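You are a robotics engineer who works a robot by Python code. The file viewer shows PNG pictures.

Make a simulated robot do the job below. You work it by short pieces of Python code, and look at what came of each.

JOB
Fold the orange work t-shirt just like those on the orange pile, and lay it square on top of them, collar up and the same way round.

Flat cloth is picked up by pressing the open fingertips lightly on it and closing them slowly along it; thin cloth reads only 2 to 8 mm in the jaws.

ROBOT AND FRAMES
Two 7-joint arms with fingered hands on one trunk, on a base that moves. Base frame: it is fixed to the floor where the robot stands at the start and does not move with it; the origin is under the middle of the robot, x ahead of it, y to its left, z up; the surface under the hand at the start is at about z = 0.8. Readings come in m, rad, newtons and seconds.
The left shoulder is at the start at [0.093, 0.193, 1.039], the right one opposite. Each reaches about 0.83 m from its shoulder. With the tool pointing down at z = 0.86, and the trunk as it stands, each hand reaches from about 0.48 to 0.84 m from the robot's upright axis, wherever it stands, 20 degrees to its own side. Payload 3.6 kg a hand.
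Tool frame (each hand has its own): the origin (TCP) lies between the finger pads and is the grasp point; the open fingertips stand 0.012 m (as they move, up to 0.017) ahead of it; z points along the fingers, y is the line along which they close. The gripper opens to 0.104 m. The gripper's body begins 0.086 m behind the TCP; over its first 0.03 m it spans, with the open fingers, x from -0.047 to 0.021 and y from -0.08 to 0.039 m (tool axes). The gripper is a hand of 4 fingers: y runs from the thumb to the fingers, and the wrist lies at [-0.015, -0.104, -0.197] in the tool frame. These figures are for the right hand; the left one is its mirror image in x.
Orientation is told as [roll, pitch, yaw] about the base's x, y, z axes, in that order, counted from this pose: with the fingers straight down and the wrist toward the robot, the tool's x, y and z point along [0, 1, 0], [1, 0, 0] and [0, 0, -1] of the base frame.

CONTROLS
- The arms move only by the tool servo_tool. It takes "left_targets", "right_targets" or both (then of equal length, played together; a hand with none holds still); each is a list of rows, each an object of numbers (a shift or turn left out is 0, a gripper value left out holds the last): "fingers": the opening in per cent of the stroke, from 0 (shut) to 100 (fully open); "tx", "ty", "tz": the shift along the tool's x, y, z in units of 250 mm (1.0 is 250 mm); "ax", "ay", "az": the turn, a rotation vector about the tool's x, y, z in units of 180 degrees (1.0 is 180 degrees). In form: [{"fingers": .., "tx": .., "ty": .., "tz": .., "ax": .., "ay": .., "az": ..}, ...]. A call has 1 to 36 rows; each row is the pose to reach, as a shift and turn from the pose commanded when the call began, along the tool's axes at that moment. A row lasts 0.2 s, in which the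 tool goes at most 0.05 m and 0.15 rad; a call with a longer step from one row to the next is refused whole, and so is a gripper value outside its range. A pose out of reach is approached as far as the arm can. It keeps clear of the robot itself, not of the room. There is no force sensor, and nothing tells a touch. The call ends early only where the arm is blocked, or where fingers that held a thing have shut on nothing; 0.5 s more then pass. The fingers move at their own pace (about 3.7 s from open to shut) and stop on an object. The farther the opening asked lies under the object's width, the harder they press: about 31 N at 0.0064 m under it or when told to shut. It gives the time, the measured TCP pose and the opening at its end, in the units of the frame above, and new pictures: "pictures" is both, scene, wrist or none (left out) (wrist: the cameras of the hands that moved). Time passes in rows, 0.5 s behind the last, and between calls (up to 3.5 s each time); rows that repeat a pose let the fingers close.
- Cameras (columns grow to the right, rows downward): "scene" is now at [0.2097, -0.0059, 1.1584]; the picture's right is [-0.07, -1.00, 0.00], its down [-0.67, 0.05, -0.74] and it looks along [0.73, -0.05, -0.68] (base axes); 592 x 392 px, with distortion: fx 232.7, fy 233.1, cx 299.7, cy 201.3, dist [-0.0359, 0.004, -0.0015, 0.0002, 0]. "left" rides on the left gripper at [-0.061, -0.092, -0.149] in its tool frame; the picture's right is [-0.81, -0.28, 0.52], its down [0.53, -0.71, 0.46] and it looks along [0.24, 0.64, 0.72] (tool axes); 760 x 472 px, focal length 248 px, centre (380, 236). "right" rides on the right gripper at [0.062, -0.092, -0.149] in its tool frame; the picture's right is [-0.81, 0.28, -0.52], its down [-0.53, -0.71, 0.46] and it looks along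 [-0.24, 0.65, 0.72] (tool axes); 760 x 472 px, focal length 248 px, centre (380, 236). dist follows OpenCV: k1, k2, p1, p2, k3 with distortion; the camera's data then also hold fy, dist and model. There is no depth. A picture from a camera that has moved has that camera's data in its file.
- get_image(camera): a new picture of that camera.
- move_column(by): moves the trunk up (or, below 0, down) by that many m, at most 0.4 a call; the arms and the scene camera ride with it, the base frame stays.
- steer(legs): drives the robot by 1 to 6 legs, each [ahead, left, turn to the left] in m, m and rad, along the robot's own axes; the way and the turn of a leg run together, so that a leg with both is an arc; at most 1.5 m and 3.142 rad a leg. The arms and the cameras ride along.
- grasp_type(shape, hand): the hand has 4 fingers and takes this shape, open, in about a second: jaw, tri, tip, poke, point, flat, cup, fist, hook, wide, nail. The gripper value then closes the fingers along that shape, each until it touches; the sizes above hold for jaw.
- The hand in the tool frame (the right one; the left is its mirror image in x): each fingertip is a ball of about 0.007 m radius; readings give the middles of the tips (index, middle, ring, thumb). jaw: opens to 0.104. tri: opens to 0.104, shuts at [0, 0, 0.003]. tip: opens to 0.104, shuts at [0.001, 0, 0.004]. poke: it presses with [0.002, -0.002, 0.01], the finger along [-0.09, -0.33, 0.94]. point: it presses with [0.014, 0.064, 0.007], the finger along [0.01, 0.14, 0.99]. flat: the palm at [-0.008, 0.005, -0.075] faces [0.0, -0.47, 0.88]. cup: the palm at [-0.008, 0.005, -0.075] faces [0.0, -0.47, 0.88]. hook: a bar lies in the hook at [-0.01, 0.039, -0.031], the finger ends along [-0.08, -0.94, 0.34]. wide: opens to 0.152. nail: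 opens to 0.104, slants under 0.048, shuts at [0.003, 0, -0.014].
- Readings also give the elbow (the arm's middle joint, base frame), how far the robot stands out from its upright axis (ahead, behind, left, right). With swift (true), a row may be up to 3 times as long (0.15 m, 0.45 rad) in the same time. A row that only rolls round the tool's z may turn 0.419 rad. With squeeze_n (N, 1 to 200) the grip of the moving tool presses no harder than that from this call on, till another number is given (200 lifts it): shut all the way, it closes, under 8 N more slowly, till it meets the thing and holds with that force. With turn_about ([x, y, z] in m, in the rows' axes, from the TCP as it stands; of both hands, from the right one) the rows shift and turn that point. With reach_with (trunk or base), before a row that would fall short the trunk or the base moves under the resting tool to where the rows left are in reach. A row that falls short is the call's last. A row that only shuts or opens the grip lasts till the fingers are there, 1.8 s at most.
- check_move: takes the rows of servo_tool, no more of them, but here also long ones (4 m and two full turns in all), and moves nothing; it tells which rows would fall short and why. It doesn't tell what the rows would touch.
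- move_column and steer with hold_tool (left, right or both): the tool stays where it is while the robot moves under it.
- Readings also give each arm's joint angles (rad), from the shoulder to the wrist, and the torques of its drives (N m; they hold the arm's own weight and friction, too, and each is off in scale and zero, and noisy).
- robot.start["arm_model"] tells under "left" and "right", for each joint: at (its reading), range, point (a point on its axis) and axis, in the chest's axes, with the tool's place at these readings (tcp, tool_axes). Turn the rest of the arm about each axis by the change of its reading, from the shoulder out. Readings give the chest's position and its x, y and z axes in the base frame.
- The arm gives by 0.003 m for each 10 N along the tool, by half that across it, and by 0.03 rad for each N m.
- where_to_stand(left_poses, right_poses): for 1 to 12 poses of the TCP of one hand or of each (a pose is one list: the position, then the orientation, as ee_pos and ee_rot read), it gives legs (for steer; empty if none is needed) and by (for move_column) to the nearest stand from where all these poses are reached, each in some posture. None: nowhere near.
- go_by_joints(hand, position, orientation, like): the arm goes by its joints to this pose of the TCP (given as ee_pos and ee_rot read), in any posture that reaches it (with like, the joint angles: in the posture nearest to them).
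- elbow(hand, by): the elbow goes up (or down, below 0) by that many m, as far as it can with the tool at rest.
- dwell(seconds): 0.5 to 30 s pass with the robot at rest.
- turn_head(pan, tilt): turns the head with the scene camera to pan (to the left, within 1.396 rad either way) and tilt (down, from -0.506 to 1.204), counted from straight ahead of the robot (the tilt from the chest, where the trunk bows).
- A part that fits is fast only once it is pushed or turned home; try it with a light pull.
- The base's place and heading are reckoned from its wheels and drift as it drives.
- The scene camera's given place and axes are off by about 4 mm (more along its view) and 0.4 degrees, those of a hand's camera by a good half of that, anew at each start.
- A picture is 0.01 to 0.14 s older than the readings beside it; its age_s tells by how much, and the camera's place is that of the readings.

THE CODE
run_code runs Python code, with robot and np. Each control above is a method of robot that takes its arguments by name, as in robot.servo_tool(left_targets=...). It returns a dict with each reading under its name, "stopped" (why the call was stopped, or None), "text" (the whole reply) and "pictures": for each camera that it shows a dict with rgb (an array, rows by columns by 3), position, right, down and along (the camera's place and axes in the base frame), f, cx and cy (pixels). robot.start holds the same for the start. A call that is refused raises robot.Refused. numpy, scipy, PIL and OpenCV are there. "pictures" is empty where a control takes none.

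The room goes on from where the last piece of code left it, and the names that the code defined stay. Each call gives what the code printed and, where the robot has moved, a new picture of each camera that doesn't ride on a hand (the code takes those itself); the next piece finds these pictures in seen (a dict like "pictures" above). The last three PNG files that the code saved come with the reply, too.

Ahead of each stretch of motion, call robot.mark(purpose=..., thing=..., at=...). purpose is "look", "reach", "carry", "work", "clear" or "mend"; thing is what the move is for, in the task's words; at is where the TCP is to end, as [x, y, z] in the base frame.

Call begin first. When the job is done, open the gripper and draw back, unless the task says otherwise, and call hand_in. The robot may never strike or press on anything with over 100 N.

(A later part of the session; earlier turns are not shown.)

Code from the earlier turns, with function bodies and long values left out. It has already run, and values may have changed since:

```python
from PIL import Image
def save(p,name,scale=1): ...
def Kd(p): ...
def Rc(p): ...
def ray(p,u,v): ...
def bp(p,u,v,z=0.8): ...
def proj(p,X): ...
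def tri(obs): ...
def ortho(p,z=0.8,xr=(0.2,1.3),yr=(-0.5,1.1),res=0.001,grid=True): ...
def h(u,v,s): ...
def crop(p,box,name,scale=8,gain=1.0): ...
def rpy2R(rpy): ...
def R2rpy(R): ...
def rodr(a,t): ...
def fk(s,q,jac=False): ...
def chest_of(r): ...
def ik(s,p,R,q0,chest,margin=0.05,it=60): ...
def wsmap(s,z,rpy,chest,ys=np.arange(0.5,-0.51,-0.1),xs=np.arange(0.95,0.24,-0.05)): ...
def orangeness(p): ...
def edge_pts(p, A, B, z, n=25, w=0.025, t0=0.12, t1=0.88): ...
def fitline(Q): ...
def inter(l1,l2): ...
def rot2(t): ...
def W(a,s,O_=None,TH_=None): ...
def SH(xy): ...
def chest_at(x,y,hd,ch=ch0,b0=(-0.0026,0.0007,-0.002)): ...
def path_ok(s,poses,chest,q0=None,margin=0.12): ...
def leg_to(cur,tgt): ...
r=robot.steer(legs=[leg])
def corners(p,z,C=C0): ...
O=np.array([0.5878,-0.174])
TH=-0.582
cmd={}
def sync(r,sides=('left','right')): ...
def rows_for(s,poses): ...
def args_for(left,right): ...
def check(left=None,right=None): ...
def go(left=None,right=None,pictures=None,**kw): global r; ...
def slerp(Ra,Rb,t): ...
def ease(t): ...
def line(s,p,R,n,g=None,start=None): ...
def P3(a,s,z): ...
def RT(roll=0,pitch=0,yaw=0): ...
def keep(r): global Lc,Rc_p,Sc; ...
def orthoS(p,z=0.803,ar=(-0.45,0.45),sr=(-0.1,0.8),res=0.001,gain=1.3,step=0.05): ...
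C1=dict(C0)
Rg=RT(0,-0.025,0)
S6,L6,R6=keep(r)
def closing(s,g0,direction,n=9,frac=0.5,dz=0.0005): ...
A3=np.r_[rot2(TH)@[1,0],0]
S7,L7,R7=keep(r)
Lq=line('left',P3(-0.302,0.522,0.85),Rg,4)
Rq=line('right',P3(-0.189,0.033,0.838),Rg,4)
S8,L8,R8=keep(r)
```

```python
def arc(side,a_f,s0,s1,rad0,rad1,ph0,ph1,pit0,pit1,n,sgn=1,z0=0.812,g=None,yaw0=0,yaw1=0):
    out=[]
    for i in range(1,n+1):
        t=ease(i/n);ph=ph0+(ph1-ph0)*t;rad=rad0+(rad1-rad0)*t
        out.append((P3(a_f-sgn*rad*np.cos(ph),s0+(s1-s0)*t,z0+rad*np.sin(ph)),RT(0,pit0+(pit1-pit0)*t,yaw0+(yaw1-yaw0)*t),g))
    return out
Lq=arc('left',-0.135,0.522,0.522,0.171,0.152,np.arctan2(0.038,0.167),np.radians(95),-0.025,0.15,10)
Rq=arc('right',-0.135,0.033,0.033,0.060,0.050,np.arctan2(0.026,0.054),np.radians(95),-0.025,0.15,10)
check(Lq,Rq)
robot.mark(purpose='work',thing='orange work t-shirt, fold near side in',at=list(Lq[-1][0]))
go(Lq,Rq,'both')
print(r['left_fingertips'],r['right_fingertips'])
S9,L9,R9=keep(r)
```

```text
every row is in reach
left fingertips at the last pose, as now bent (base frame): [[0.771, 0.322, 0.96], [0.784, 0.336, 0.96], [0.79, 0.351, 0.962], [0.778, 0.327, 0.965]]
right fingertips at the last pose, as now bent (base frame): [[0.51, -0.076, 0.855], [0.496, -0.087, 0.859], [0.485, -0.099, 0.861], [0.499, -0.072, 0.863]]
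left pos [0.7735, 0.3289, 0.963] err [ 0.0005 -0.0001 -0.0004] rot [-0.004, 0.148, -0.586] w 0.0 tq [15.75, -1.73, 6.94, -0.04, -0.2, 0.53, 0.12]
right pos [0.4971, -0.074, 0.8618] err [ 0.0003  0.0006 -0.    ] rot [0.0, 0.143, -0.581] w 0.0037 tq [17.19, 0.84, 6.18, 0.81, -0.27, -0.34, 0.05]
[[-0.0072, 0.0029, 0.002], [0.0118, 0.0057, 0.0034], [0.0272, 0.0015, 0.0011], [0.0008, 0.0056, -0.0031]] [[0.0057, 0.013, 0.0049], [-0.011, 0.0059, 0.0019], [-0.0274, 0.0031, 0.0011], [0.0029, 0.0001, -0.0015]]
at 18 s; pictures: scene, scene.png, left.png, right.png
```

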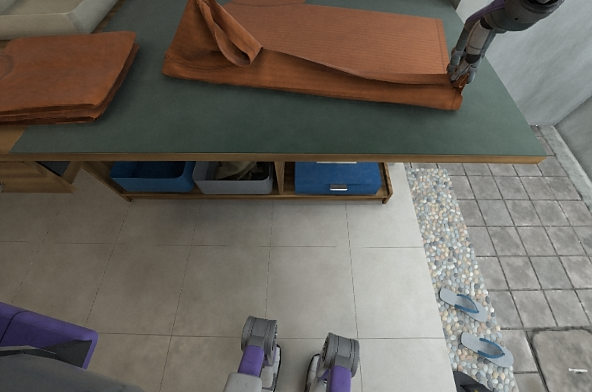

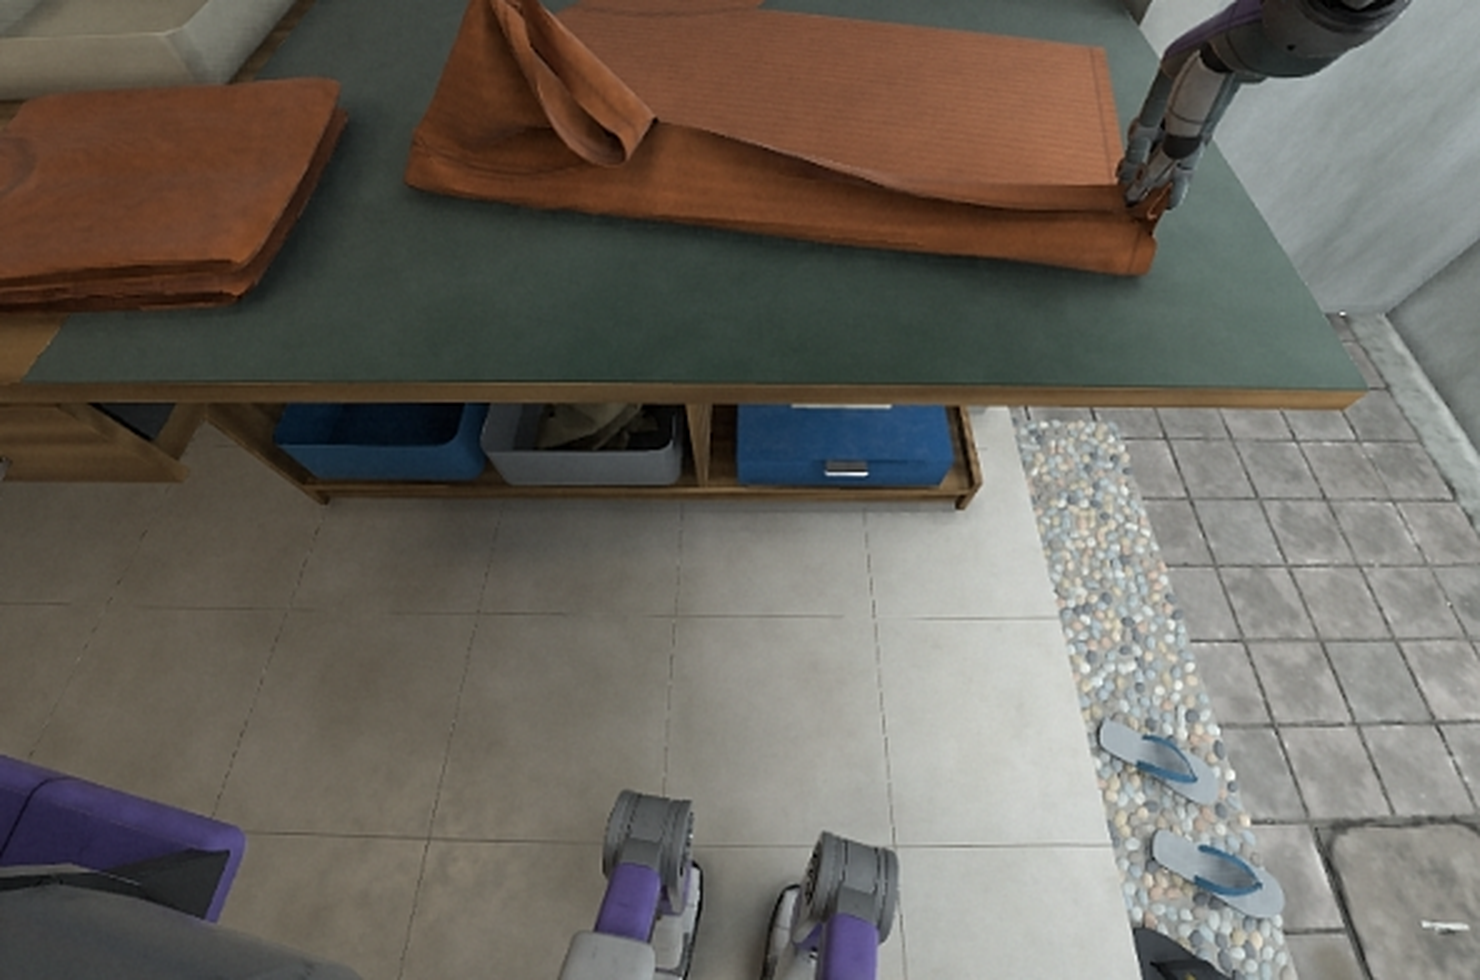

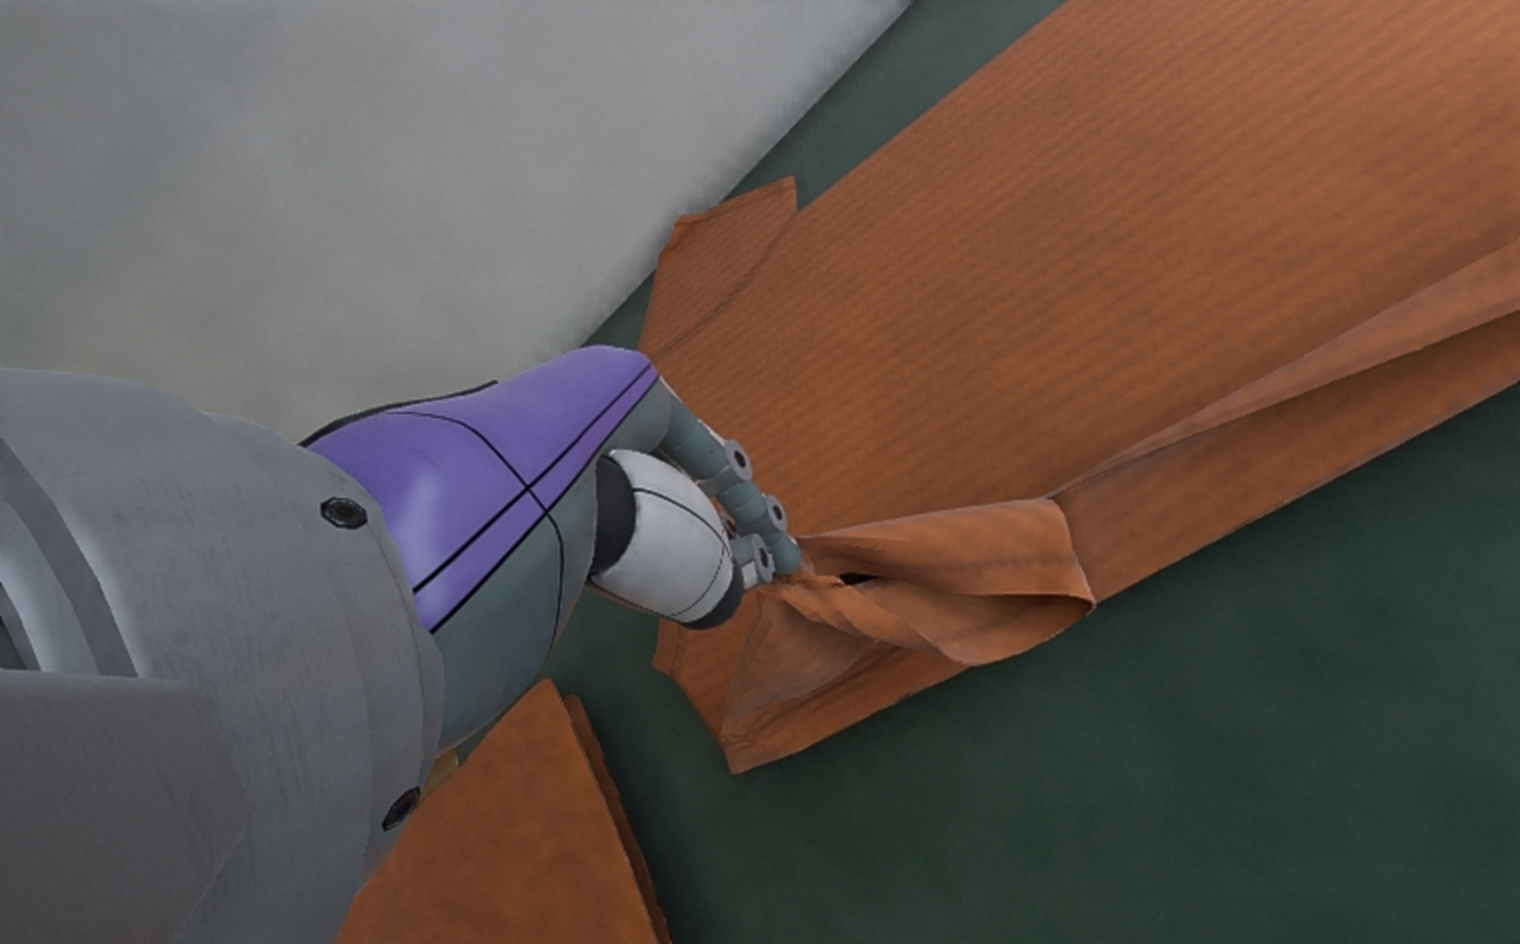

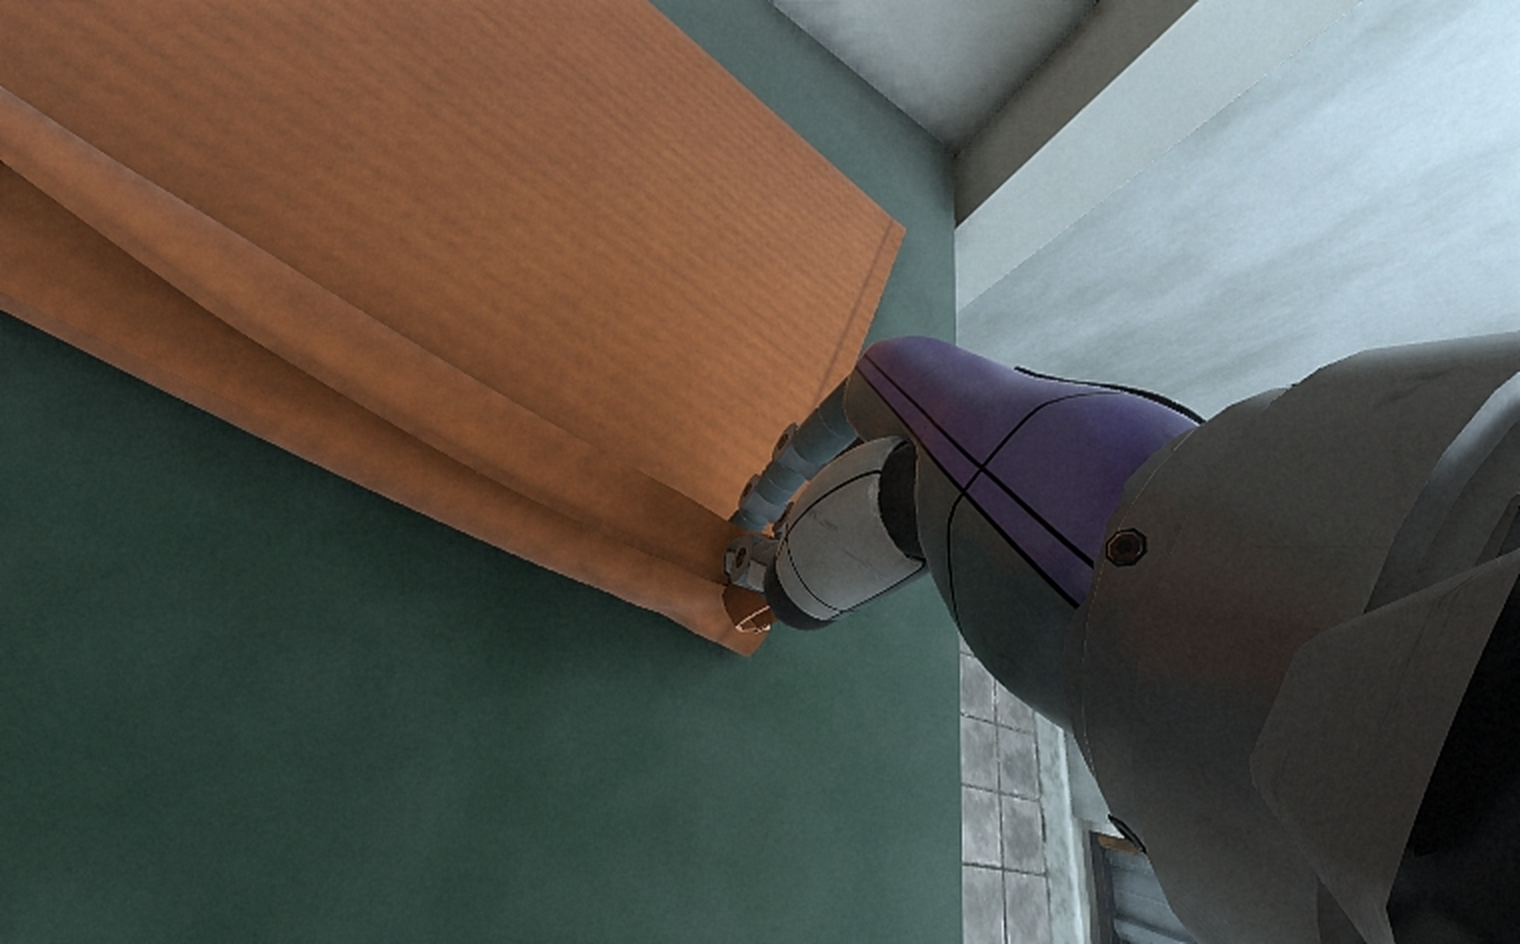

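```python
Image.fromarray(np.hstack([orthoS(S9,ar=(-0.3,0.4),sr=(-0.1,0.8)),orthoS(L9,ar=(-0.3,0.4),sr=(-0.1,0.8))])).save('o_s.png')
print(SH(r['robot x, y, heading'][:2]),r['robot x, y, heading'][2]-TH)
ql=np.array(r['left_joint angles']);qr=np.array(r['right_joint angles'])
for pit in (0.2,0.45,0.7):
  Lp=[[-0.122,0.522,0.963,0,0.15,0],[-0.02,0.522,0.92,0,pit,0],[0.04,0.522,0.84,0,pit,0],[0.08,0.522,0.84,0,pit,0]]
  Rp=[[-0.13,0.033,0.862,0,0.15,0],[-0.09,0.033,0.83,0,pit,0],[-0.04,0.033,0.83,0,pit,0]]
  for a0 in (-0.62,-0.58,-0.54,-0.5):
    print(pit,a0,[ (s0,round(path_ok('left',Lp,chest_at(a0,s0,0),ql)[0],3),round(path_ok('right',Rp,chest_at(a0,s0,0),qr)[0],3)) for s0 in (0.225,0.28,0.33)])
```

```text
[-0.7807  0.2294] 0.0020000000000000018
0.2 -0.62 [(0.225, np.float64(0.0), np.float64(0.0)), (0.28, np.float64(0.0), np.float64(0.0)), (0.33, np.float64(0.0), np.float64(0.0))]
0.2 -0.58 [(0.225, np.float64(0.0), np.float64(0.0)), (0.28, np.float64(0.0), np.float64(0.0)), (0.33, np.float64(0.0), np.float64(0.0))]
0.2 -0.54 [(0.225, np.float64(0.0), np.float64(0.023)), (0.28, np.float64(0.0), np.float64(0.015)), (0.33, np.float64(0.0), np.float64(0.001))]
0.2 -0.5 [(0.225, np.float64(0.0), np.float64(0.054)), (0.28, np.float64(0.012), np.float64(0.046)), (0.33, np.float64(0.019), np.float64(0.029))]
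0.45 -0.62 [(0.225, np.float64(0.007), np.float64(0.0)), (0.28, np.float64(0.0), np.float64(0.0)), (0.33, np.float64(0.0), np.float64(0.0))]
0.45 -0.58 [(0.225, np.float64(0.0), np.float64(0.0)), (0.28, np.float64(0.0), np.float64(0.0)), (0.33, np.float64(0.0), np.float64(0.0))]
0.45 -0.54 [(0.225, np.float64(0.0), np.float64(0.023)), (0.28, np.float64(0.0), np.float64(0.015)), (0.33, np.float64(0.0), np.float64(0.001))]
0.45 -0.5 [(0.225, np.float64(0.0), np.float64(0.054)), (0.28, np.float64(0.012), np.float64(0.046)), (0.33, np.float64(0.019), np.float64(0.029))]
0.7 -0.62 [(0.225, np.float64(0.058), np.float64(0.0)), (0.28, np.float64(0.049), np.float64(0.0)), (0.33, np.float64(0.064), np.float64(0.0))]
0.7 -0.58 [(0.225, np.float64(0.019), np.float64(0.0)), (0.28, np.float64(0.013), np.float64(0.0)), (0.33, np.float64(0.01), np.float64(0.0))]
0.7 -0.54 [(0.225, np.float64(0.0), np.float64(0.023)), (0.28, np.float64(0.0), np.float64(0.015)), (0.33, np.float64(0.0), np.float64(0.001))]
0.7 -0.5 [(0.225, np.float64(0.0), np.float64(0.054)), (0.28, np.float64(0.012), np.float64(0.046)), (0.33, np.float64(0.019), np.float64(0.029))]
at 18 s; pictures: o_s.png
```

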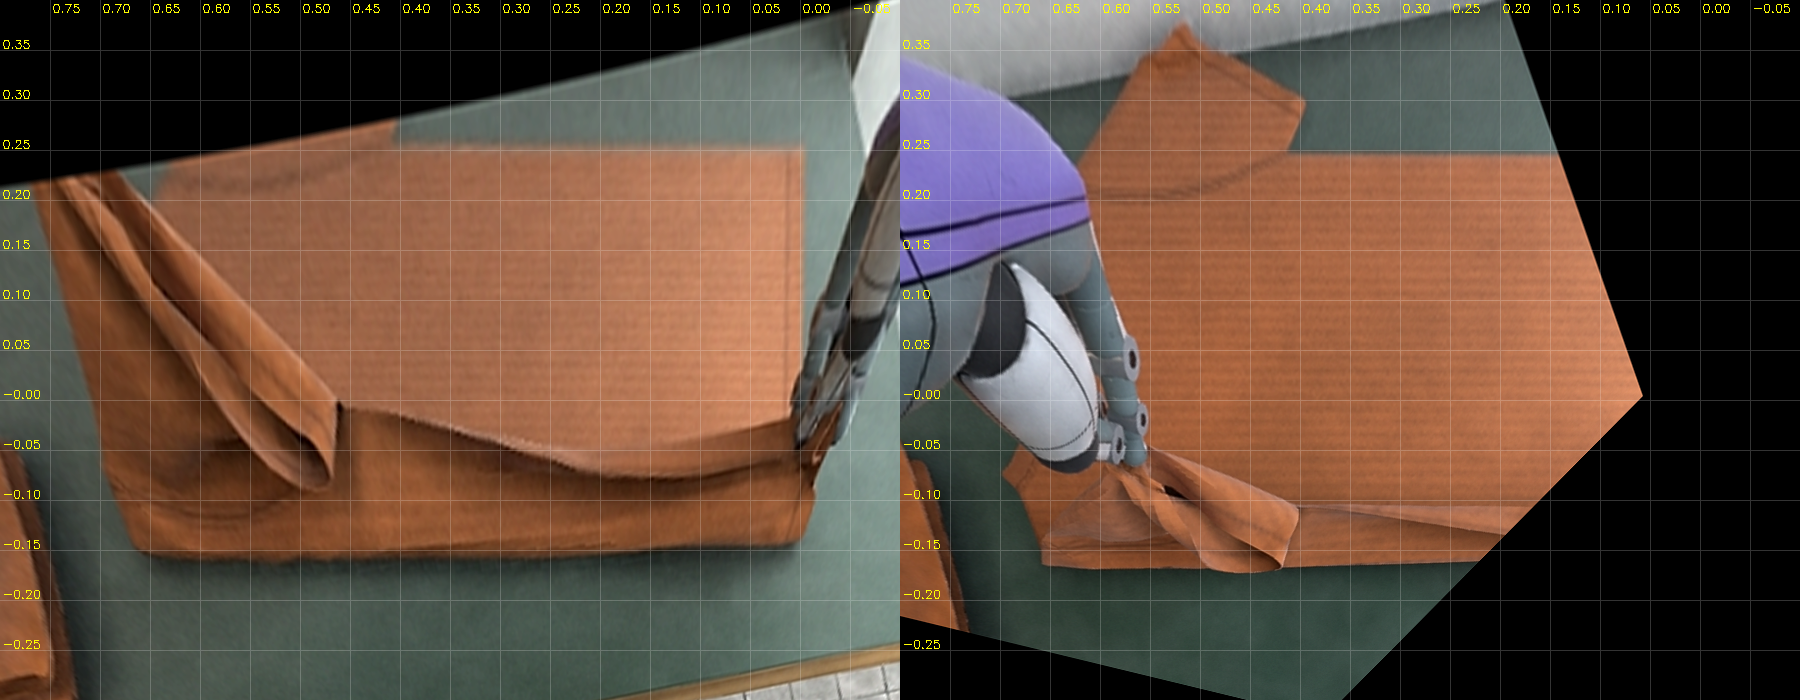

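```python
r=robot.steer(legs=[[0.205,0.04,0.0]],hold_tool='both')
print(r['text'])
for s in('left','right'): print(s,np.array(r[s+'_ee_pos'])-cmd[s][0])
S10,L10,R10=keep(r)
```

```text
time: 24.8
left_ee_pos: [0.7786, 0.3244, 0.9637]
left_ee_rot: [-0.004, 0.152, -0.588]
left_grip_width: 0.0
left_shape: jaw
left_fingertips: [[-0.0072, 0.0029, 0.002], [0.0118, 0.0057, 0.0034], [0.0272, 0.0015, 0.0011], [0.0008, 0.0056, -0.0031]]
left_joint angles: [2.374, 1.25, -1.269, 2.196, 1.494, -1.623, 0.927]
left_joint torques: [9.03, -1.95, 6.82, -1.72, -0.35, 0.3, 0.11]
left_elbow: [0.705, 0.647, 1.069]
right_ee_pos: [0.5018, -0.0785, 0.8621]
right_ee_rot: [-0.002, 0.152, -0.583]
right_grip_width: 0.0037
right_shape: jaw
right_fingertips: [[0.0057, 0.013, 0.0049], [-0.011, 0.0059, 0.0019], [-0.0274, 0.0031, 0.0011], [0.0029, 0.0001, -0.0015]]
right_joint angles: [2.187, 1.307, -1.424, 2.351, -1.906, 1.424, -2.08]
right_joint torques: [9.62, 1.1, 5.77, 0.19, -0.27, -0.18, 0.0]
right_elbow: [0.164, -0.153, 1.042]
trunk travel left (down, up): [-0.267, 0.27]
robot x, y, heading: [0.2598, 0.3674, -0.582]
stands out: [0.51, 0.29, 0.55, 0.55]
chest position: [0.3264, 0.3221, 1.0505]
chest axes: [[0.6767, -0.445, -0.5866], [0.5494, 0.8355, 0.0], [0.4902, -0.3223, 0.8099]]
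head pan, tilt: [0.199, 1.08]
left [ 0.0056 -0.0046  0.0003]
right [ 0.005  -0.0039  0.0003]
at 25 s; pictures: scene, scene.png, left.png, right.png
```

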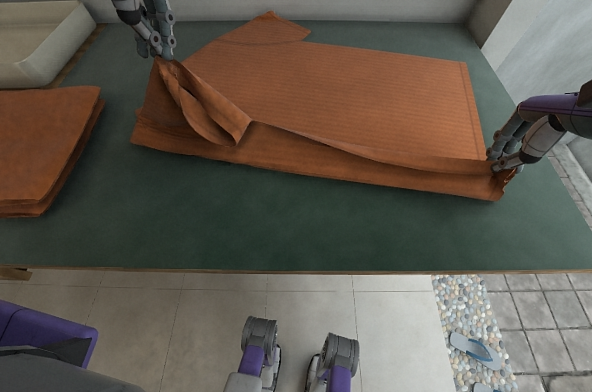

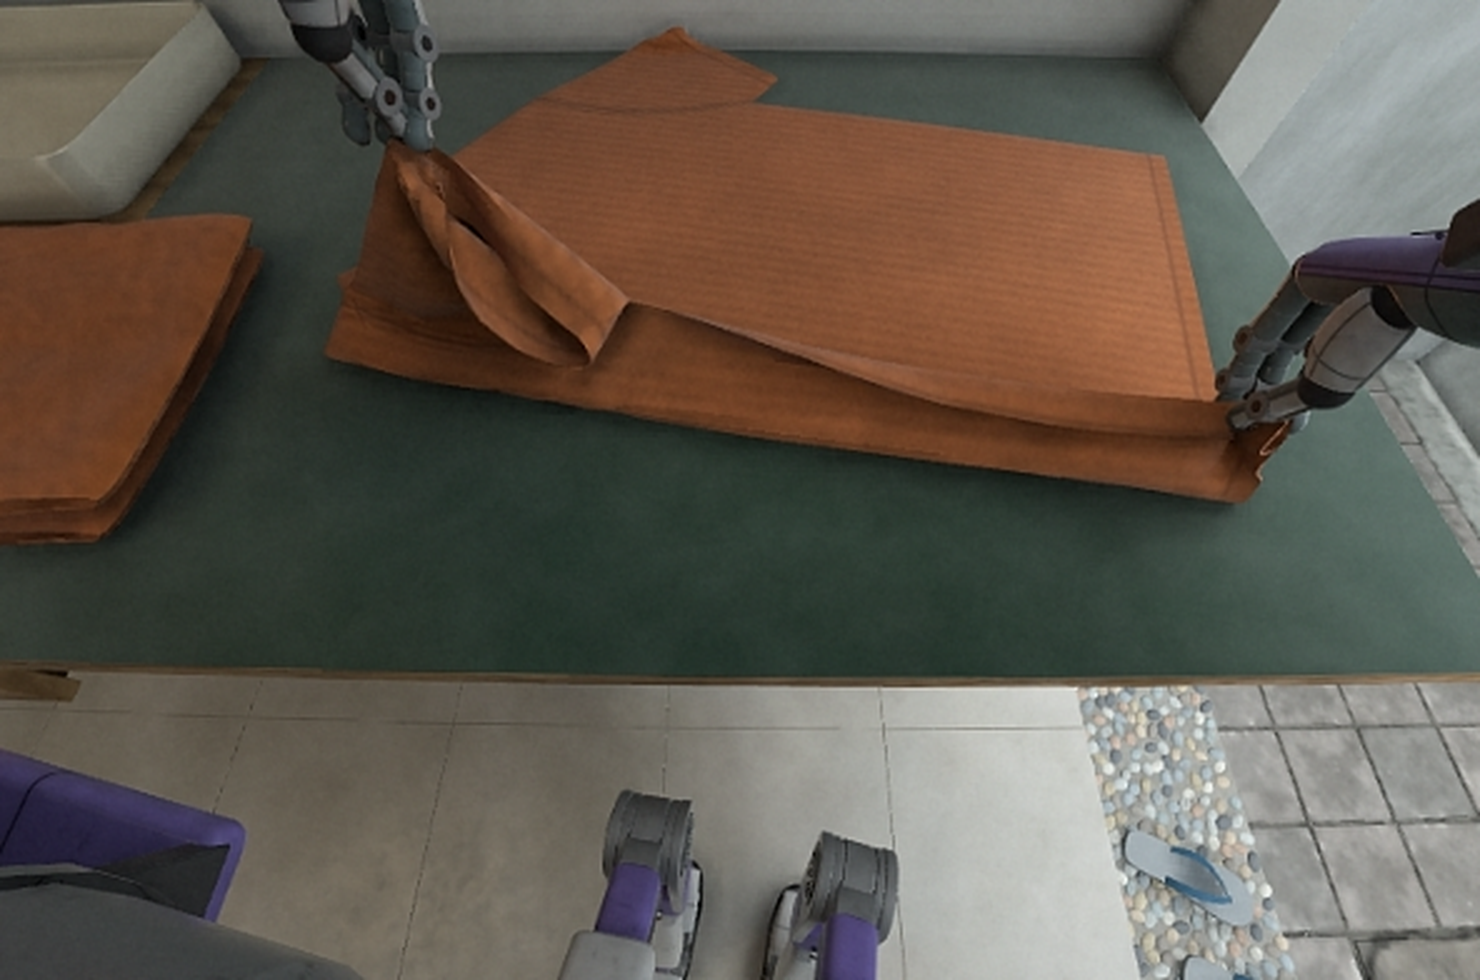

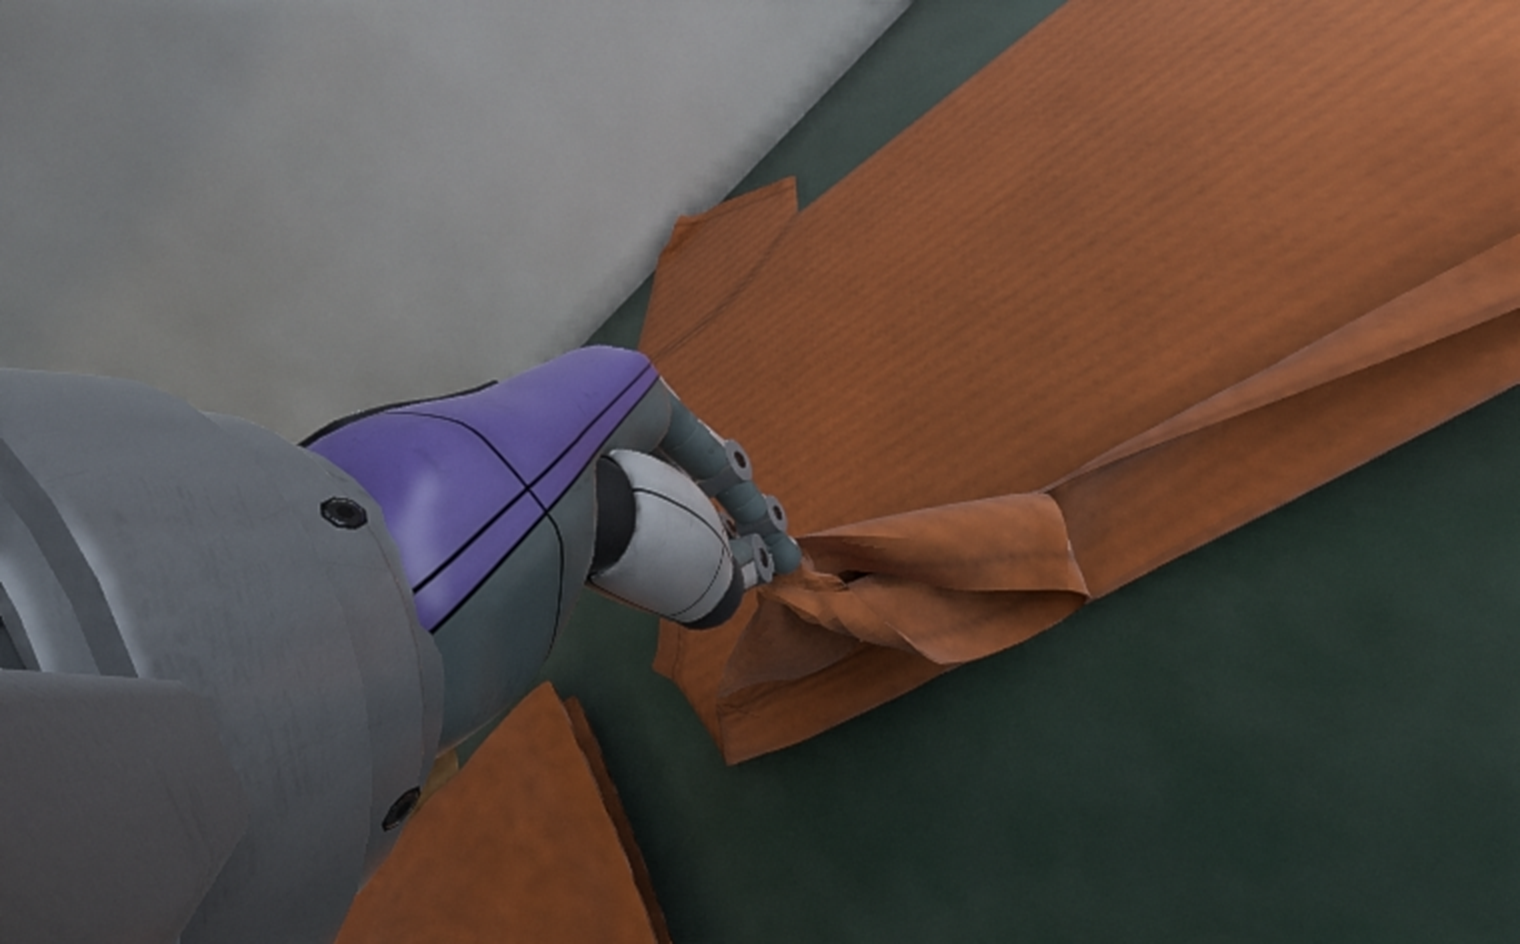

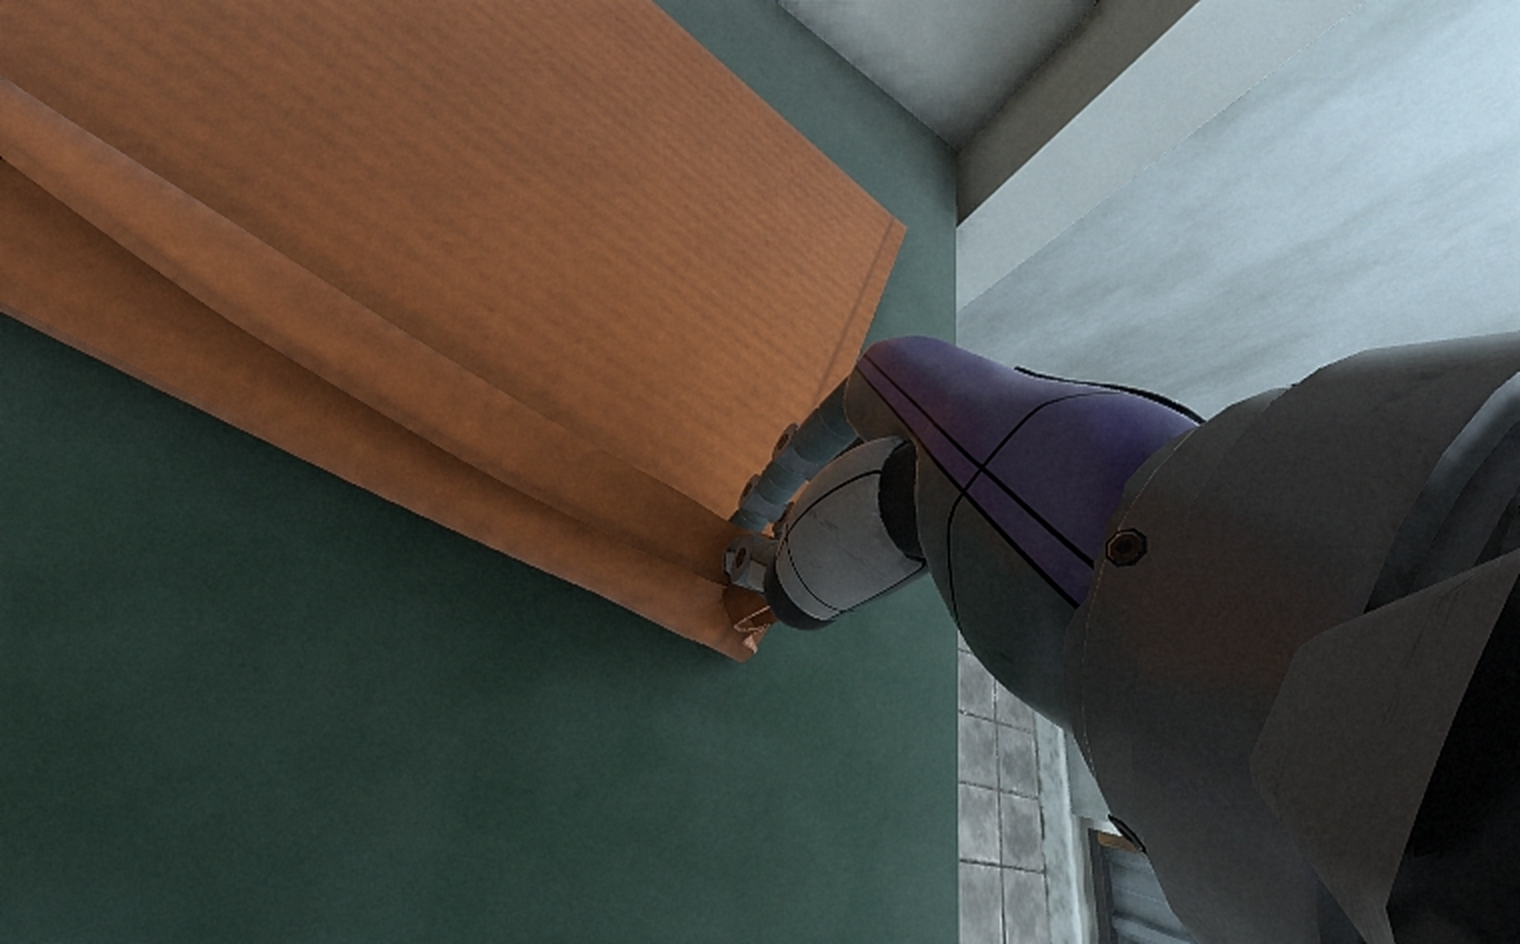

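```python
sync(r)
def set_frame(dO,dTH=0):
    global O,TH,C1,A3,S3v
    old={k:SH(v) for k,v in C1.items()}
    O=O+np.array(dO);TH=TH+dTH
    C1={k:W(*v) for k,v in old.items()};A3=np.r_[rot2(TH)@[1,0],0];S3v=np.r_[rot2(TH)@[0,1],0]
set_frame([0.0048,-0.0036],-0.002)
for nm,p in [('S',S10),('L',L10),('R',R10)]:
    print(nm,{k:np.round(SH(v),4).tolist() for k,v in corners(p,0.802,C1).items() if k in('fh','fa','fl')})
print(SH(cmd['left'][0]),SH(cmd['right'][0]))
Lq=arc('left',-0.135,0.522,0.520,0.152,0.172,np.radians(95),np.radians(168),0.15,0.5,9)
Rq=arc('right',-0.135,0.033,0.033,0.050,0.056,np.radians(95),np.radians(155),0.15,0.5,9)
check(Lq,Rq)
robot.mark(purpose='work',thing='orange work t-shirt, fold near side in',at=list(Lq[-1][0]))
go(Lq,Rq,'both')
S11,L11,R11=keep(r)
Image.fromarray(np.hstack([orthoS(S11,ar=(-0.3,0.4),sr=(-0.1,0.8)),orthoS(L11,ar=(-0.3,0.4),sr=(-0.1,0.8))])).save('right.png')
```

```text
S {'fh': [0.2498, 0.0005], 'fa': [0.2533, 0.413], 'fl': [0.3089, 0.3913]}
L {'fa': [0.2448, 0.4124], 'fl': [0.2993, 0.3917]}
R {'fh': [0.2439, -0.0009]}
[-0.1216  0.5214] [-0.1304  0.0326]
every row is in reach
left fingertips at the last pose, as now bent (base frame): [[0.905, 0.231, 0.845], [0.917, 0.246, 0.842], [0.922, 0.26, 0.847], [0.912, 0.236, 0.847]]
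right fingertips at the last pose, as now bent (base frame): [[0.551, -0.104, 0.825], [0.538, -0.115, 0.831], [0.528, -0.128, 0.834], [0.542, -0.101, 0.836]]
left pos [0.9073, 0.238, 0.8478] err [0.0003 0.0001 0.    ] rot [-0.002, 0.499, -0.588] w 0.0 tq [15.88, -0.07, 6.77, 0.43, -0.08, 0.26, 0.11]
right pos [0.5401, -0.1032, 0.8356] err [-0.0004  0.0004 -0.0001] rot [0.0, 0.497, -0.583] w 0.0011 tq [13.36, 0.16, 6.07, 0.07, 0.02, -0.07, -0.07]
at 27 s; pictures: scene, scene.png, left.png, right.png
```

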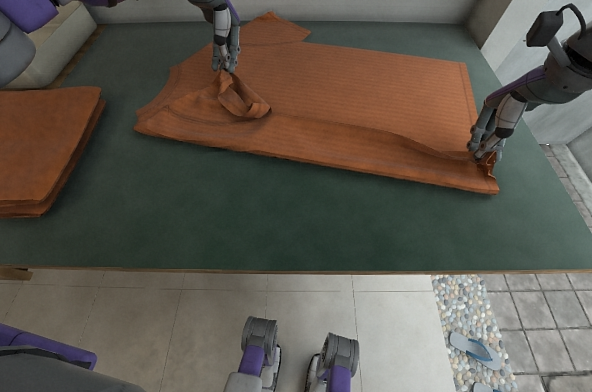

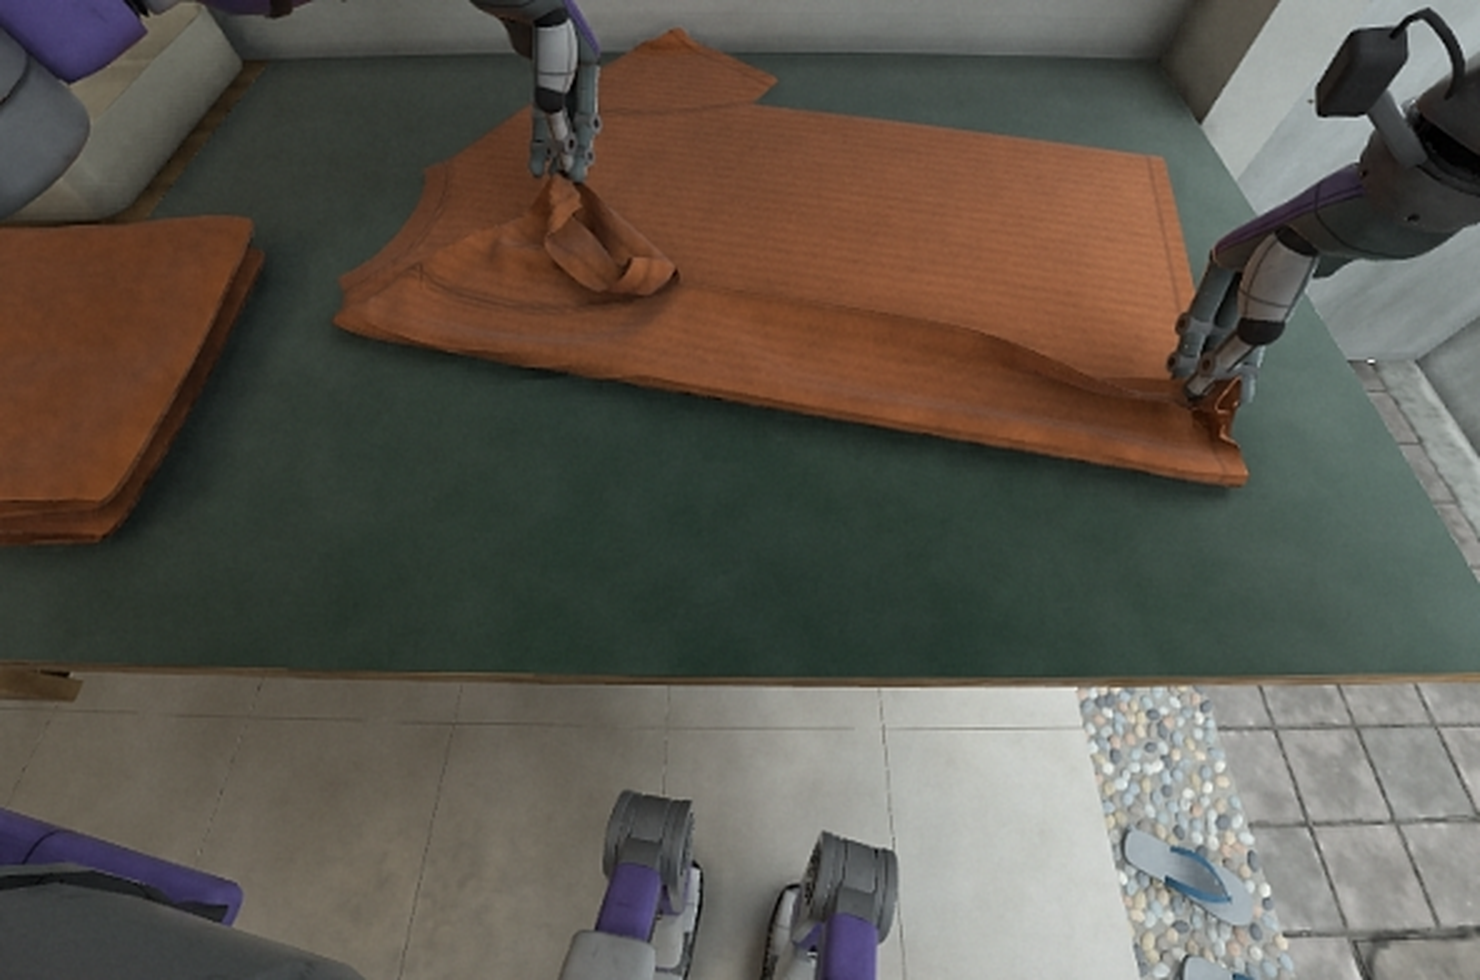

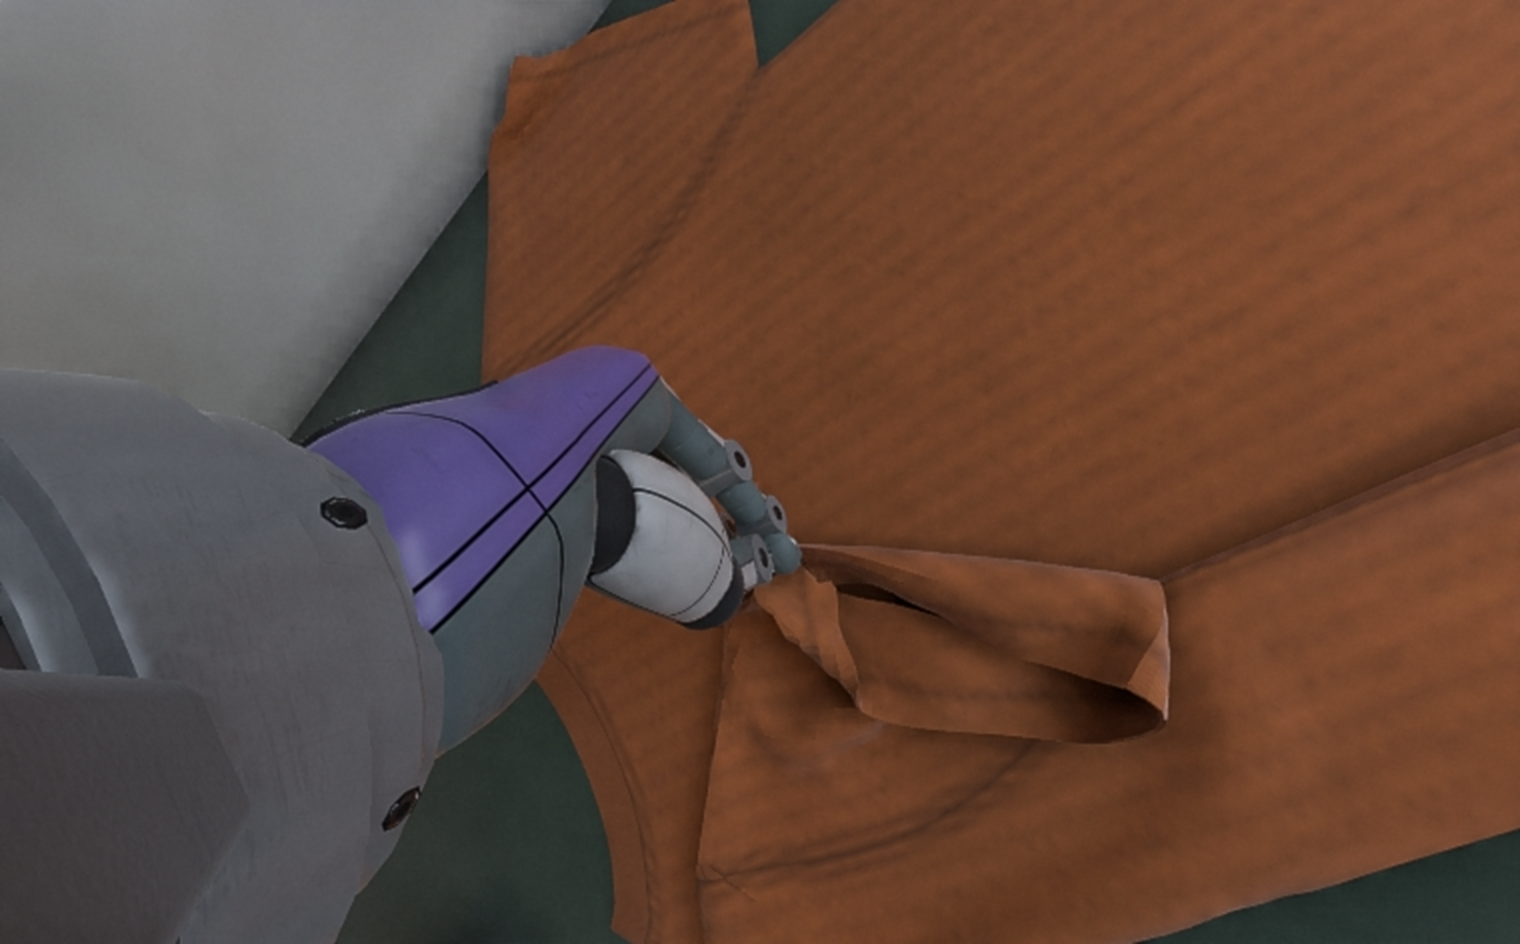

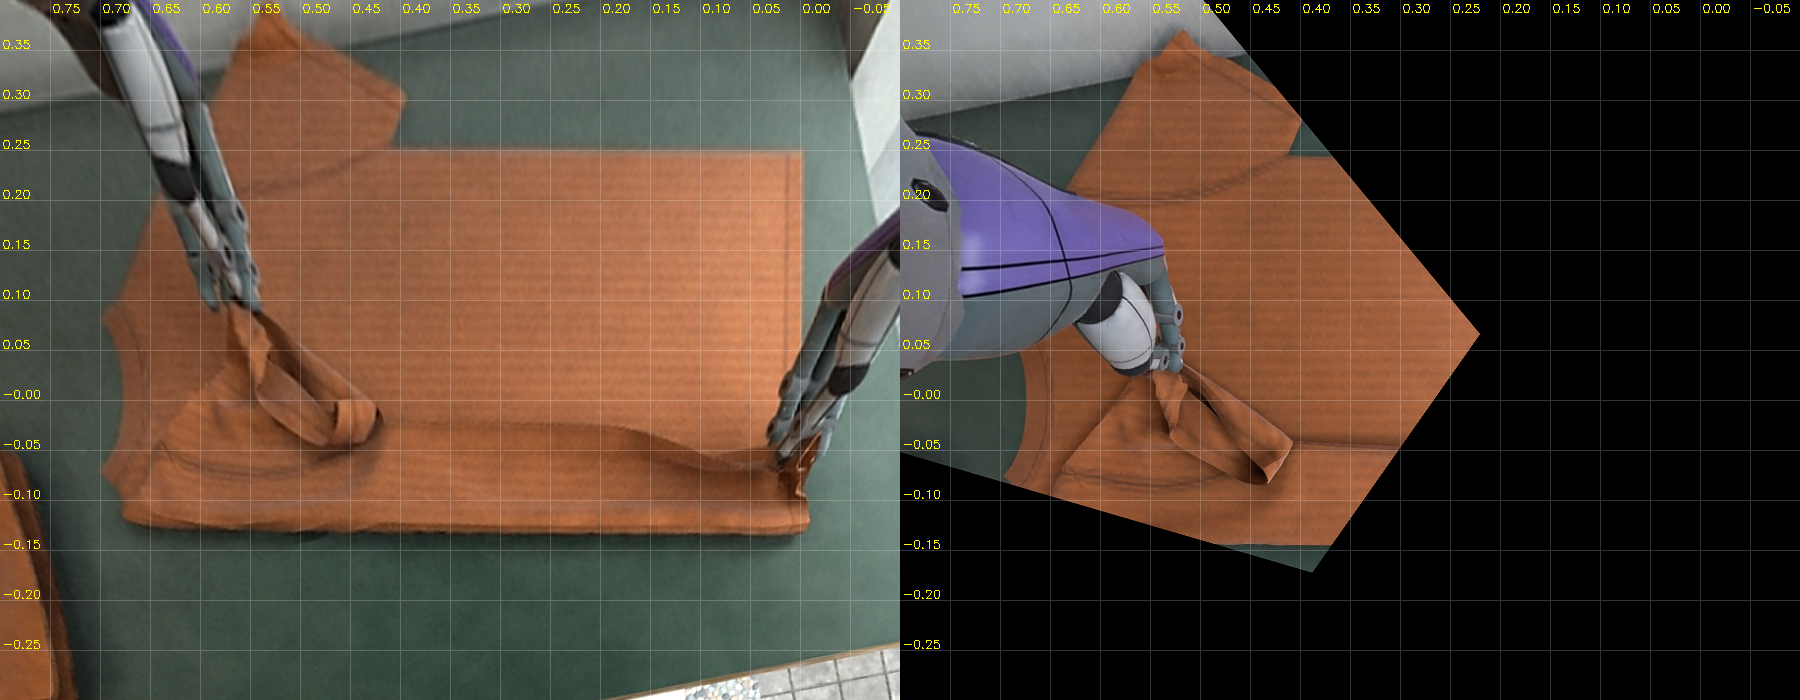

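```python
aL,sL=SH(cmd['left'][0]);aR,sR=SH(cmd['right'][0])
prof=[(0.003,-0.006,6),(0.006,-0.010,12),(0.012,-0.012,18),(0.022,-0.010,24),(0.035,-0.003,28),(0.050,0.012,30),(0.062,0.032,30),(0.070,0.050,30)]
pit=[0.5,0.5,0.5,0.48,0.44,0.36,0.26,0.16]
Lq=[(P3(aL+da,sL,0.8478+dz),RT(0,p_,0),g) for (da,dz,g),p_ in zip(prof,pit)]
Rq=[(P3(aR+da,sR,0.8356+dz*(0.5 if dz<0 else 1)),RT(0,p_,0),g) for (da,dz,g),p_ in zip(prof,pit)]
check(Lq,Rq)
robot.mark(purpose='clear',thing='orange work t-shirt, near flap',at=list(Lq[-1][0]))
go(Lq,Rq,'both')
S12,L12,R12=keep(r)
```

```text
every row is in reach
left fingertips at the last pose, as now bent (base frame): [[0.964, 0.192, 0.896], [0.976, 0.206, 0.894], [0.981, 0.221, 0.897], [0.97, 0.197, 0.899]]
right fingertips at the last pose, as now bent (base frame): [[0.613, -0.143, 0.879], [0.597, -0.155, 0.883], [0.586, -0.166, 0.885], [0.6, -0.14, 0.886]]
left pos [0.9653, 0.1997, 0.898] err [-0.0001  0.0004  0.0002] rot [0.0, 0.157, -0.583] w 0.03 tq [16.85, -0.89, 7.31, -0.19, -0.04, 0.36, 0.07]
right pos [0.5989, -0.1418, 0.8859] err [-0.      0.0004  0.0003] rot [-0.003, 0.157, -0.585] w 0.0292 tq [13.72, 0.47, 6.55, -0.04, -0.18, -0.21, -0.05]
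at 30 s; pictures: scene, scene.png, left.png, right.png
```

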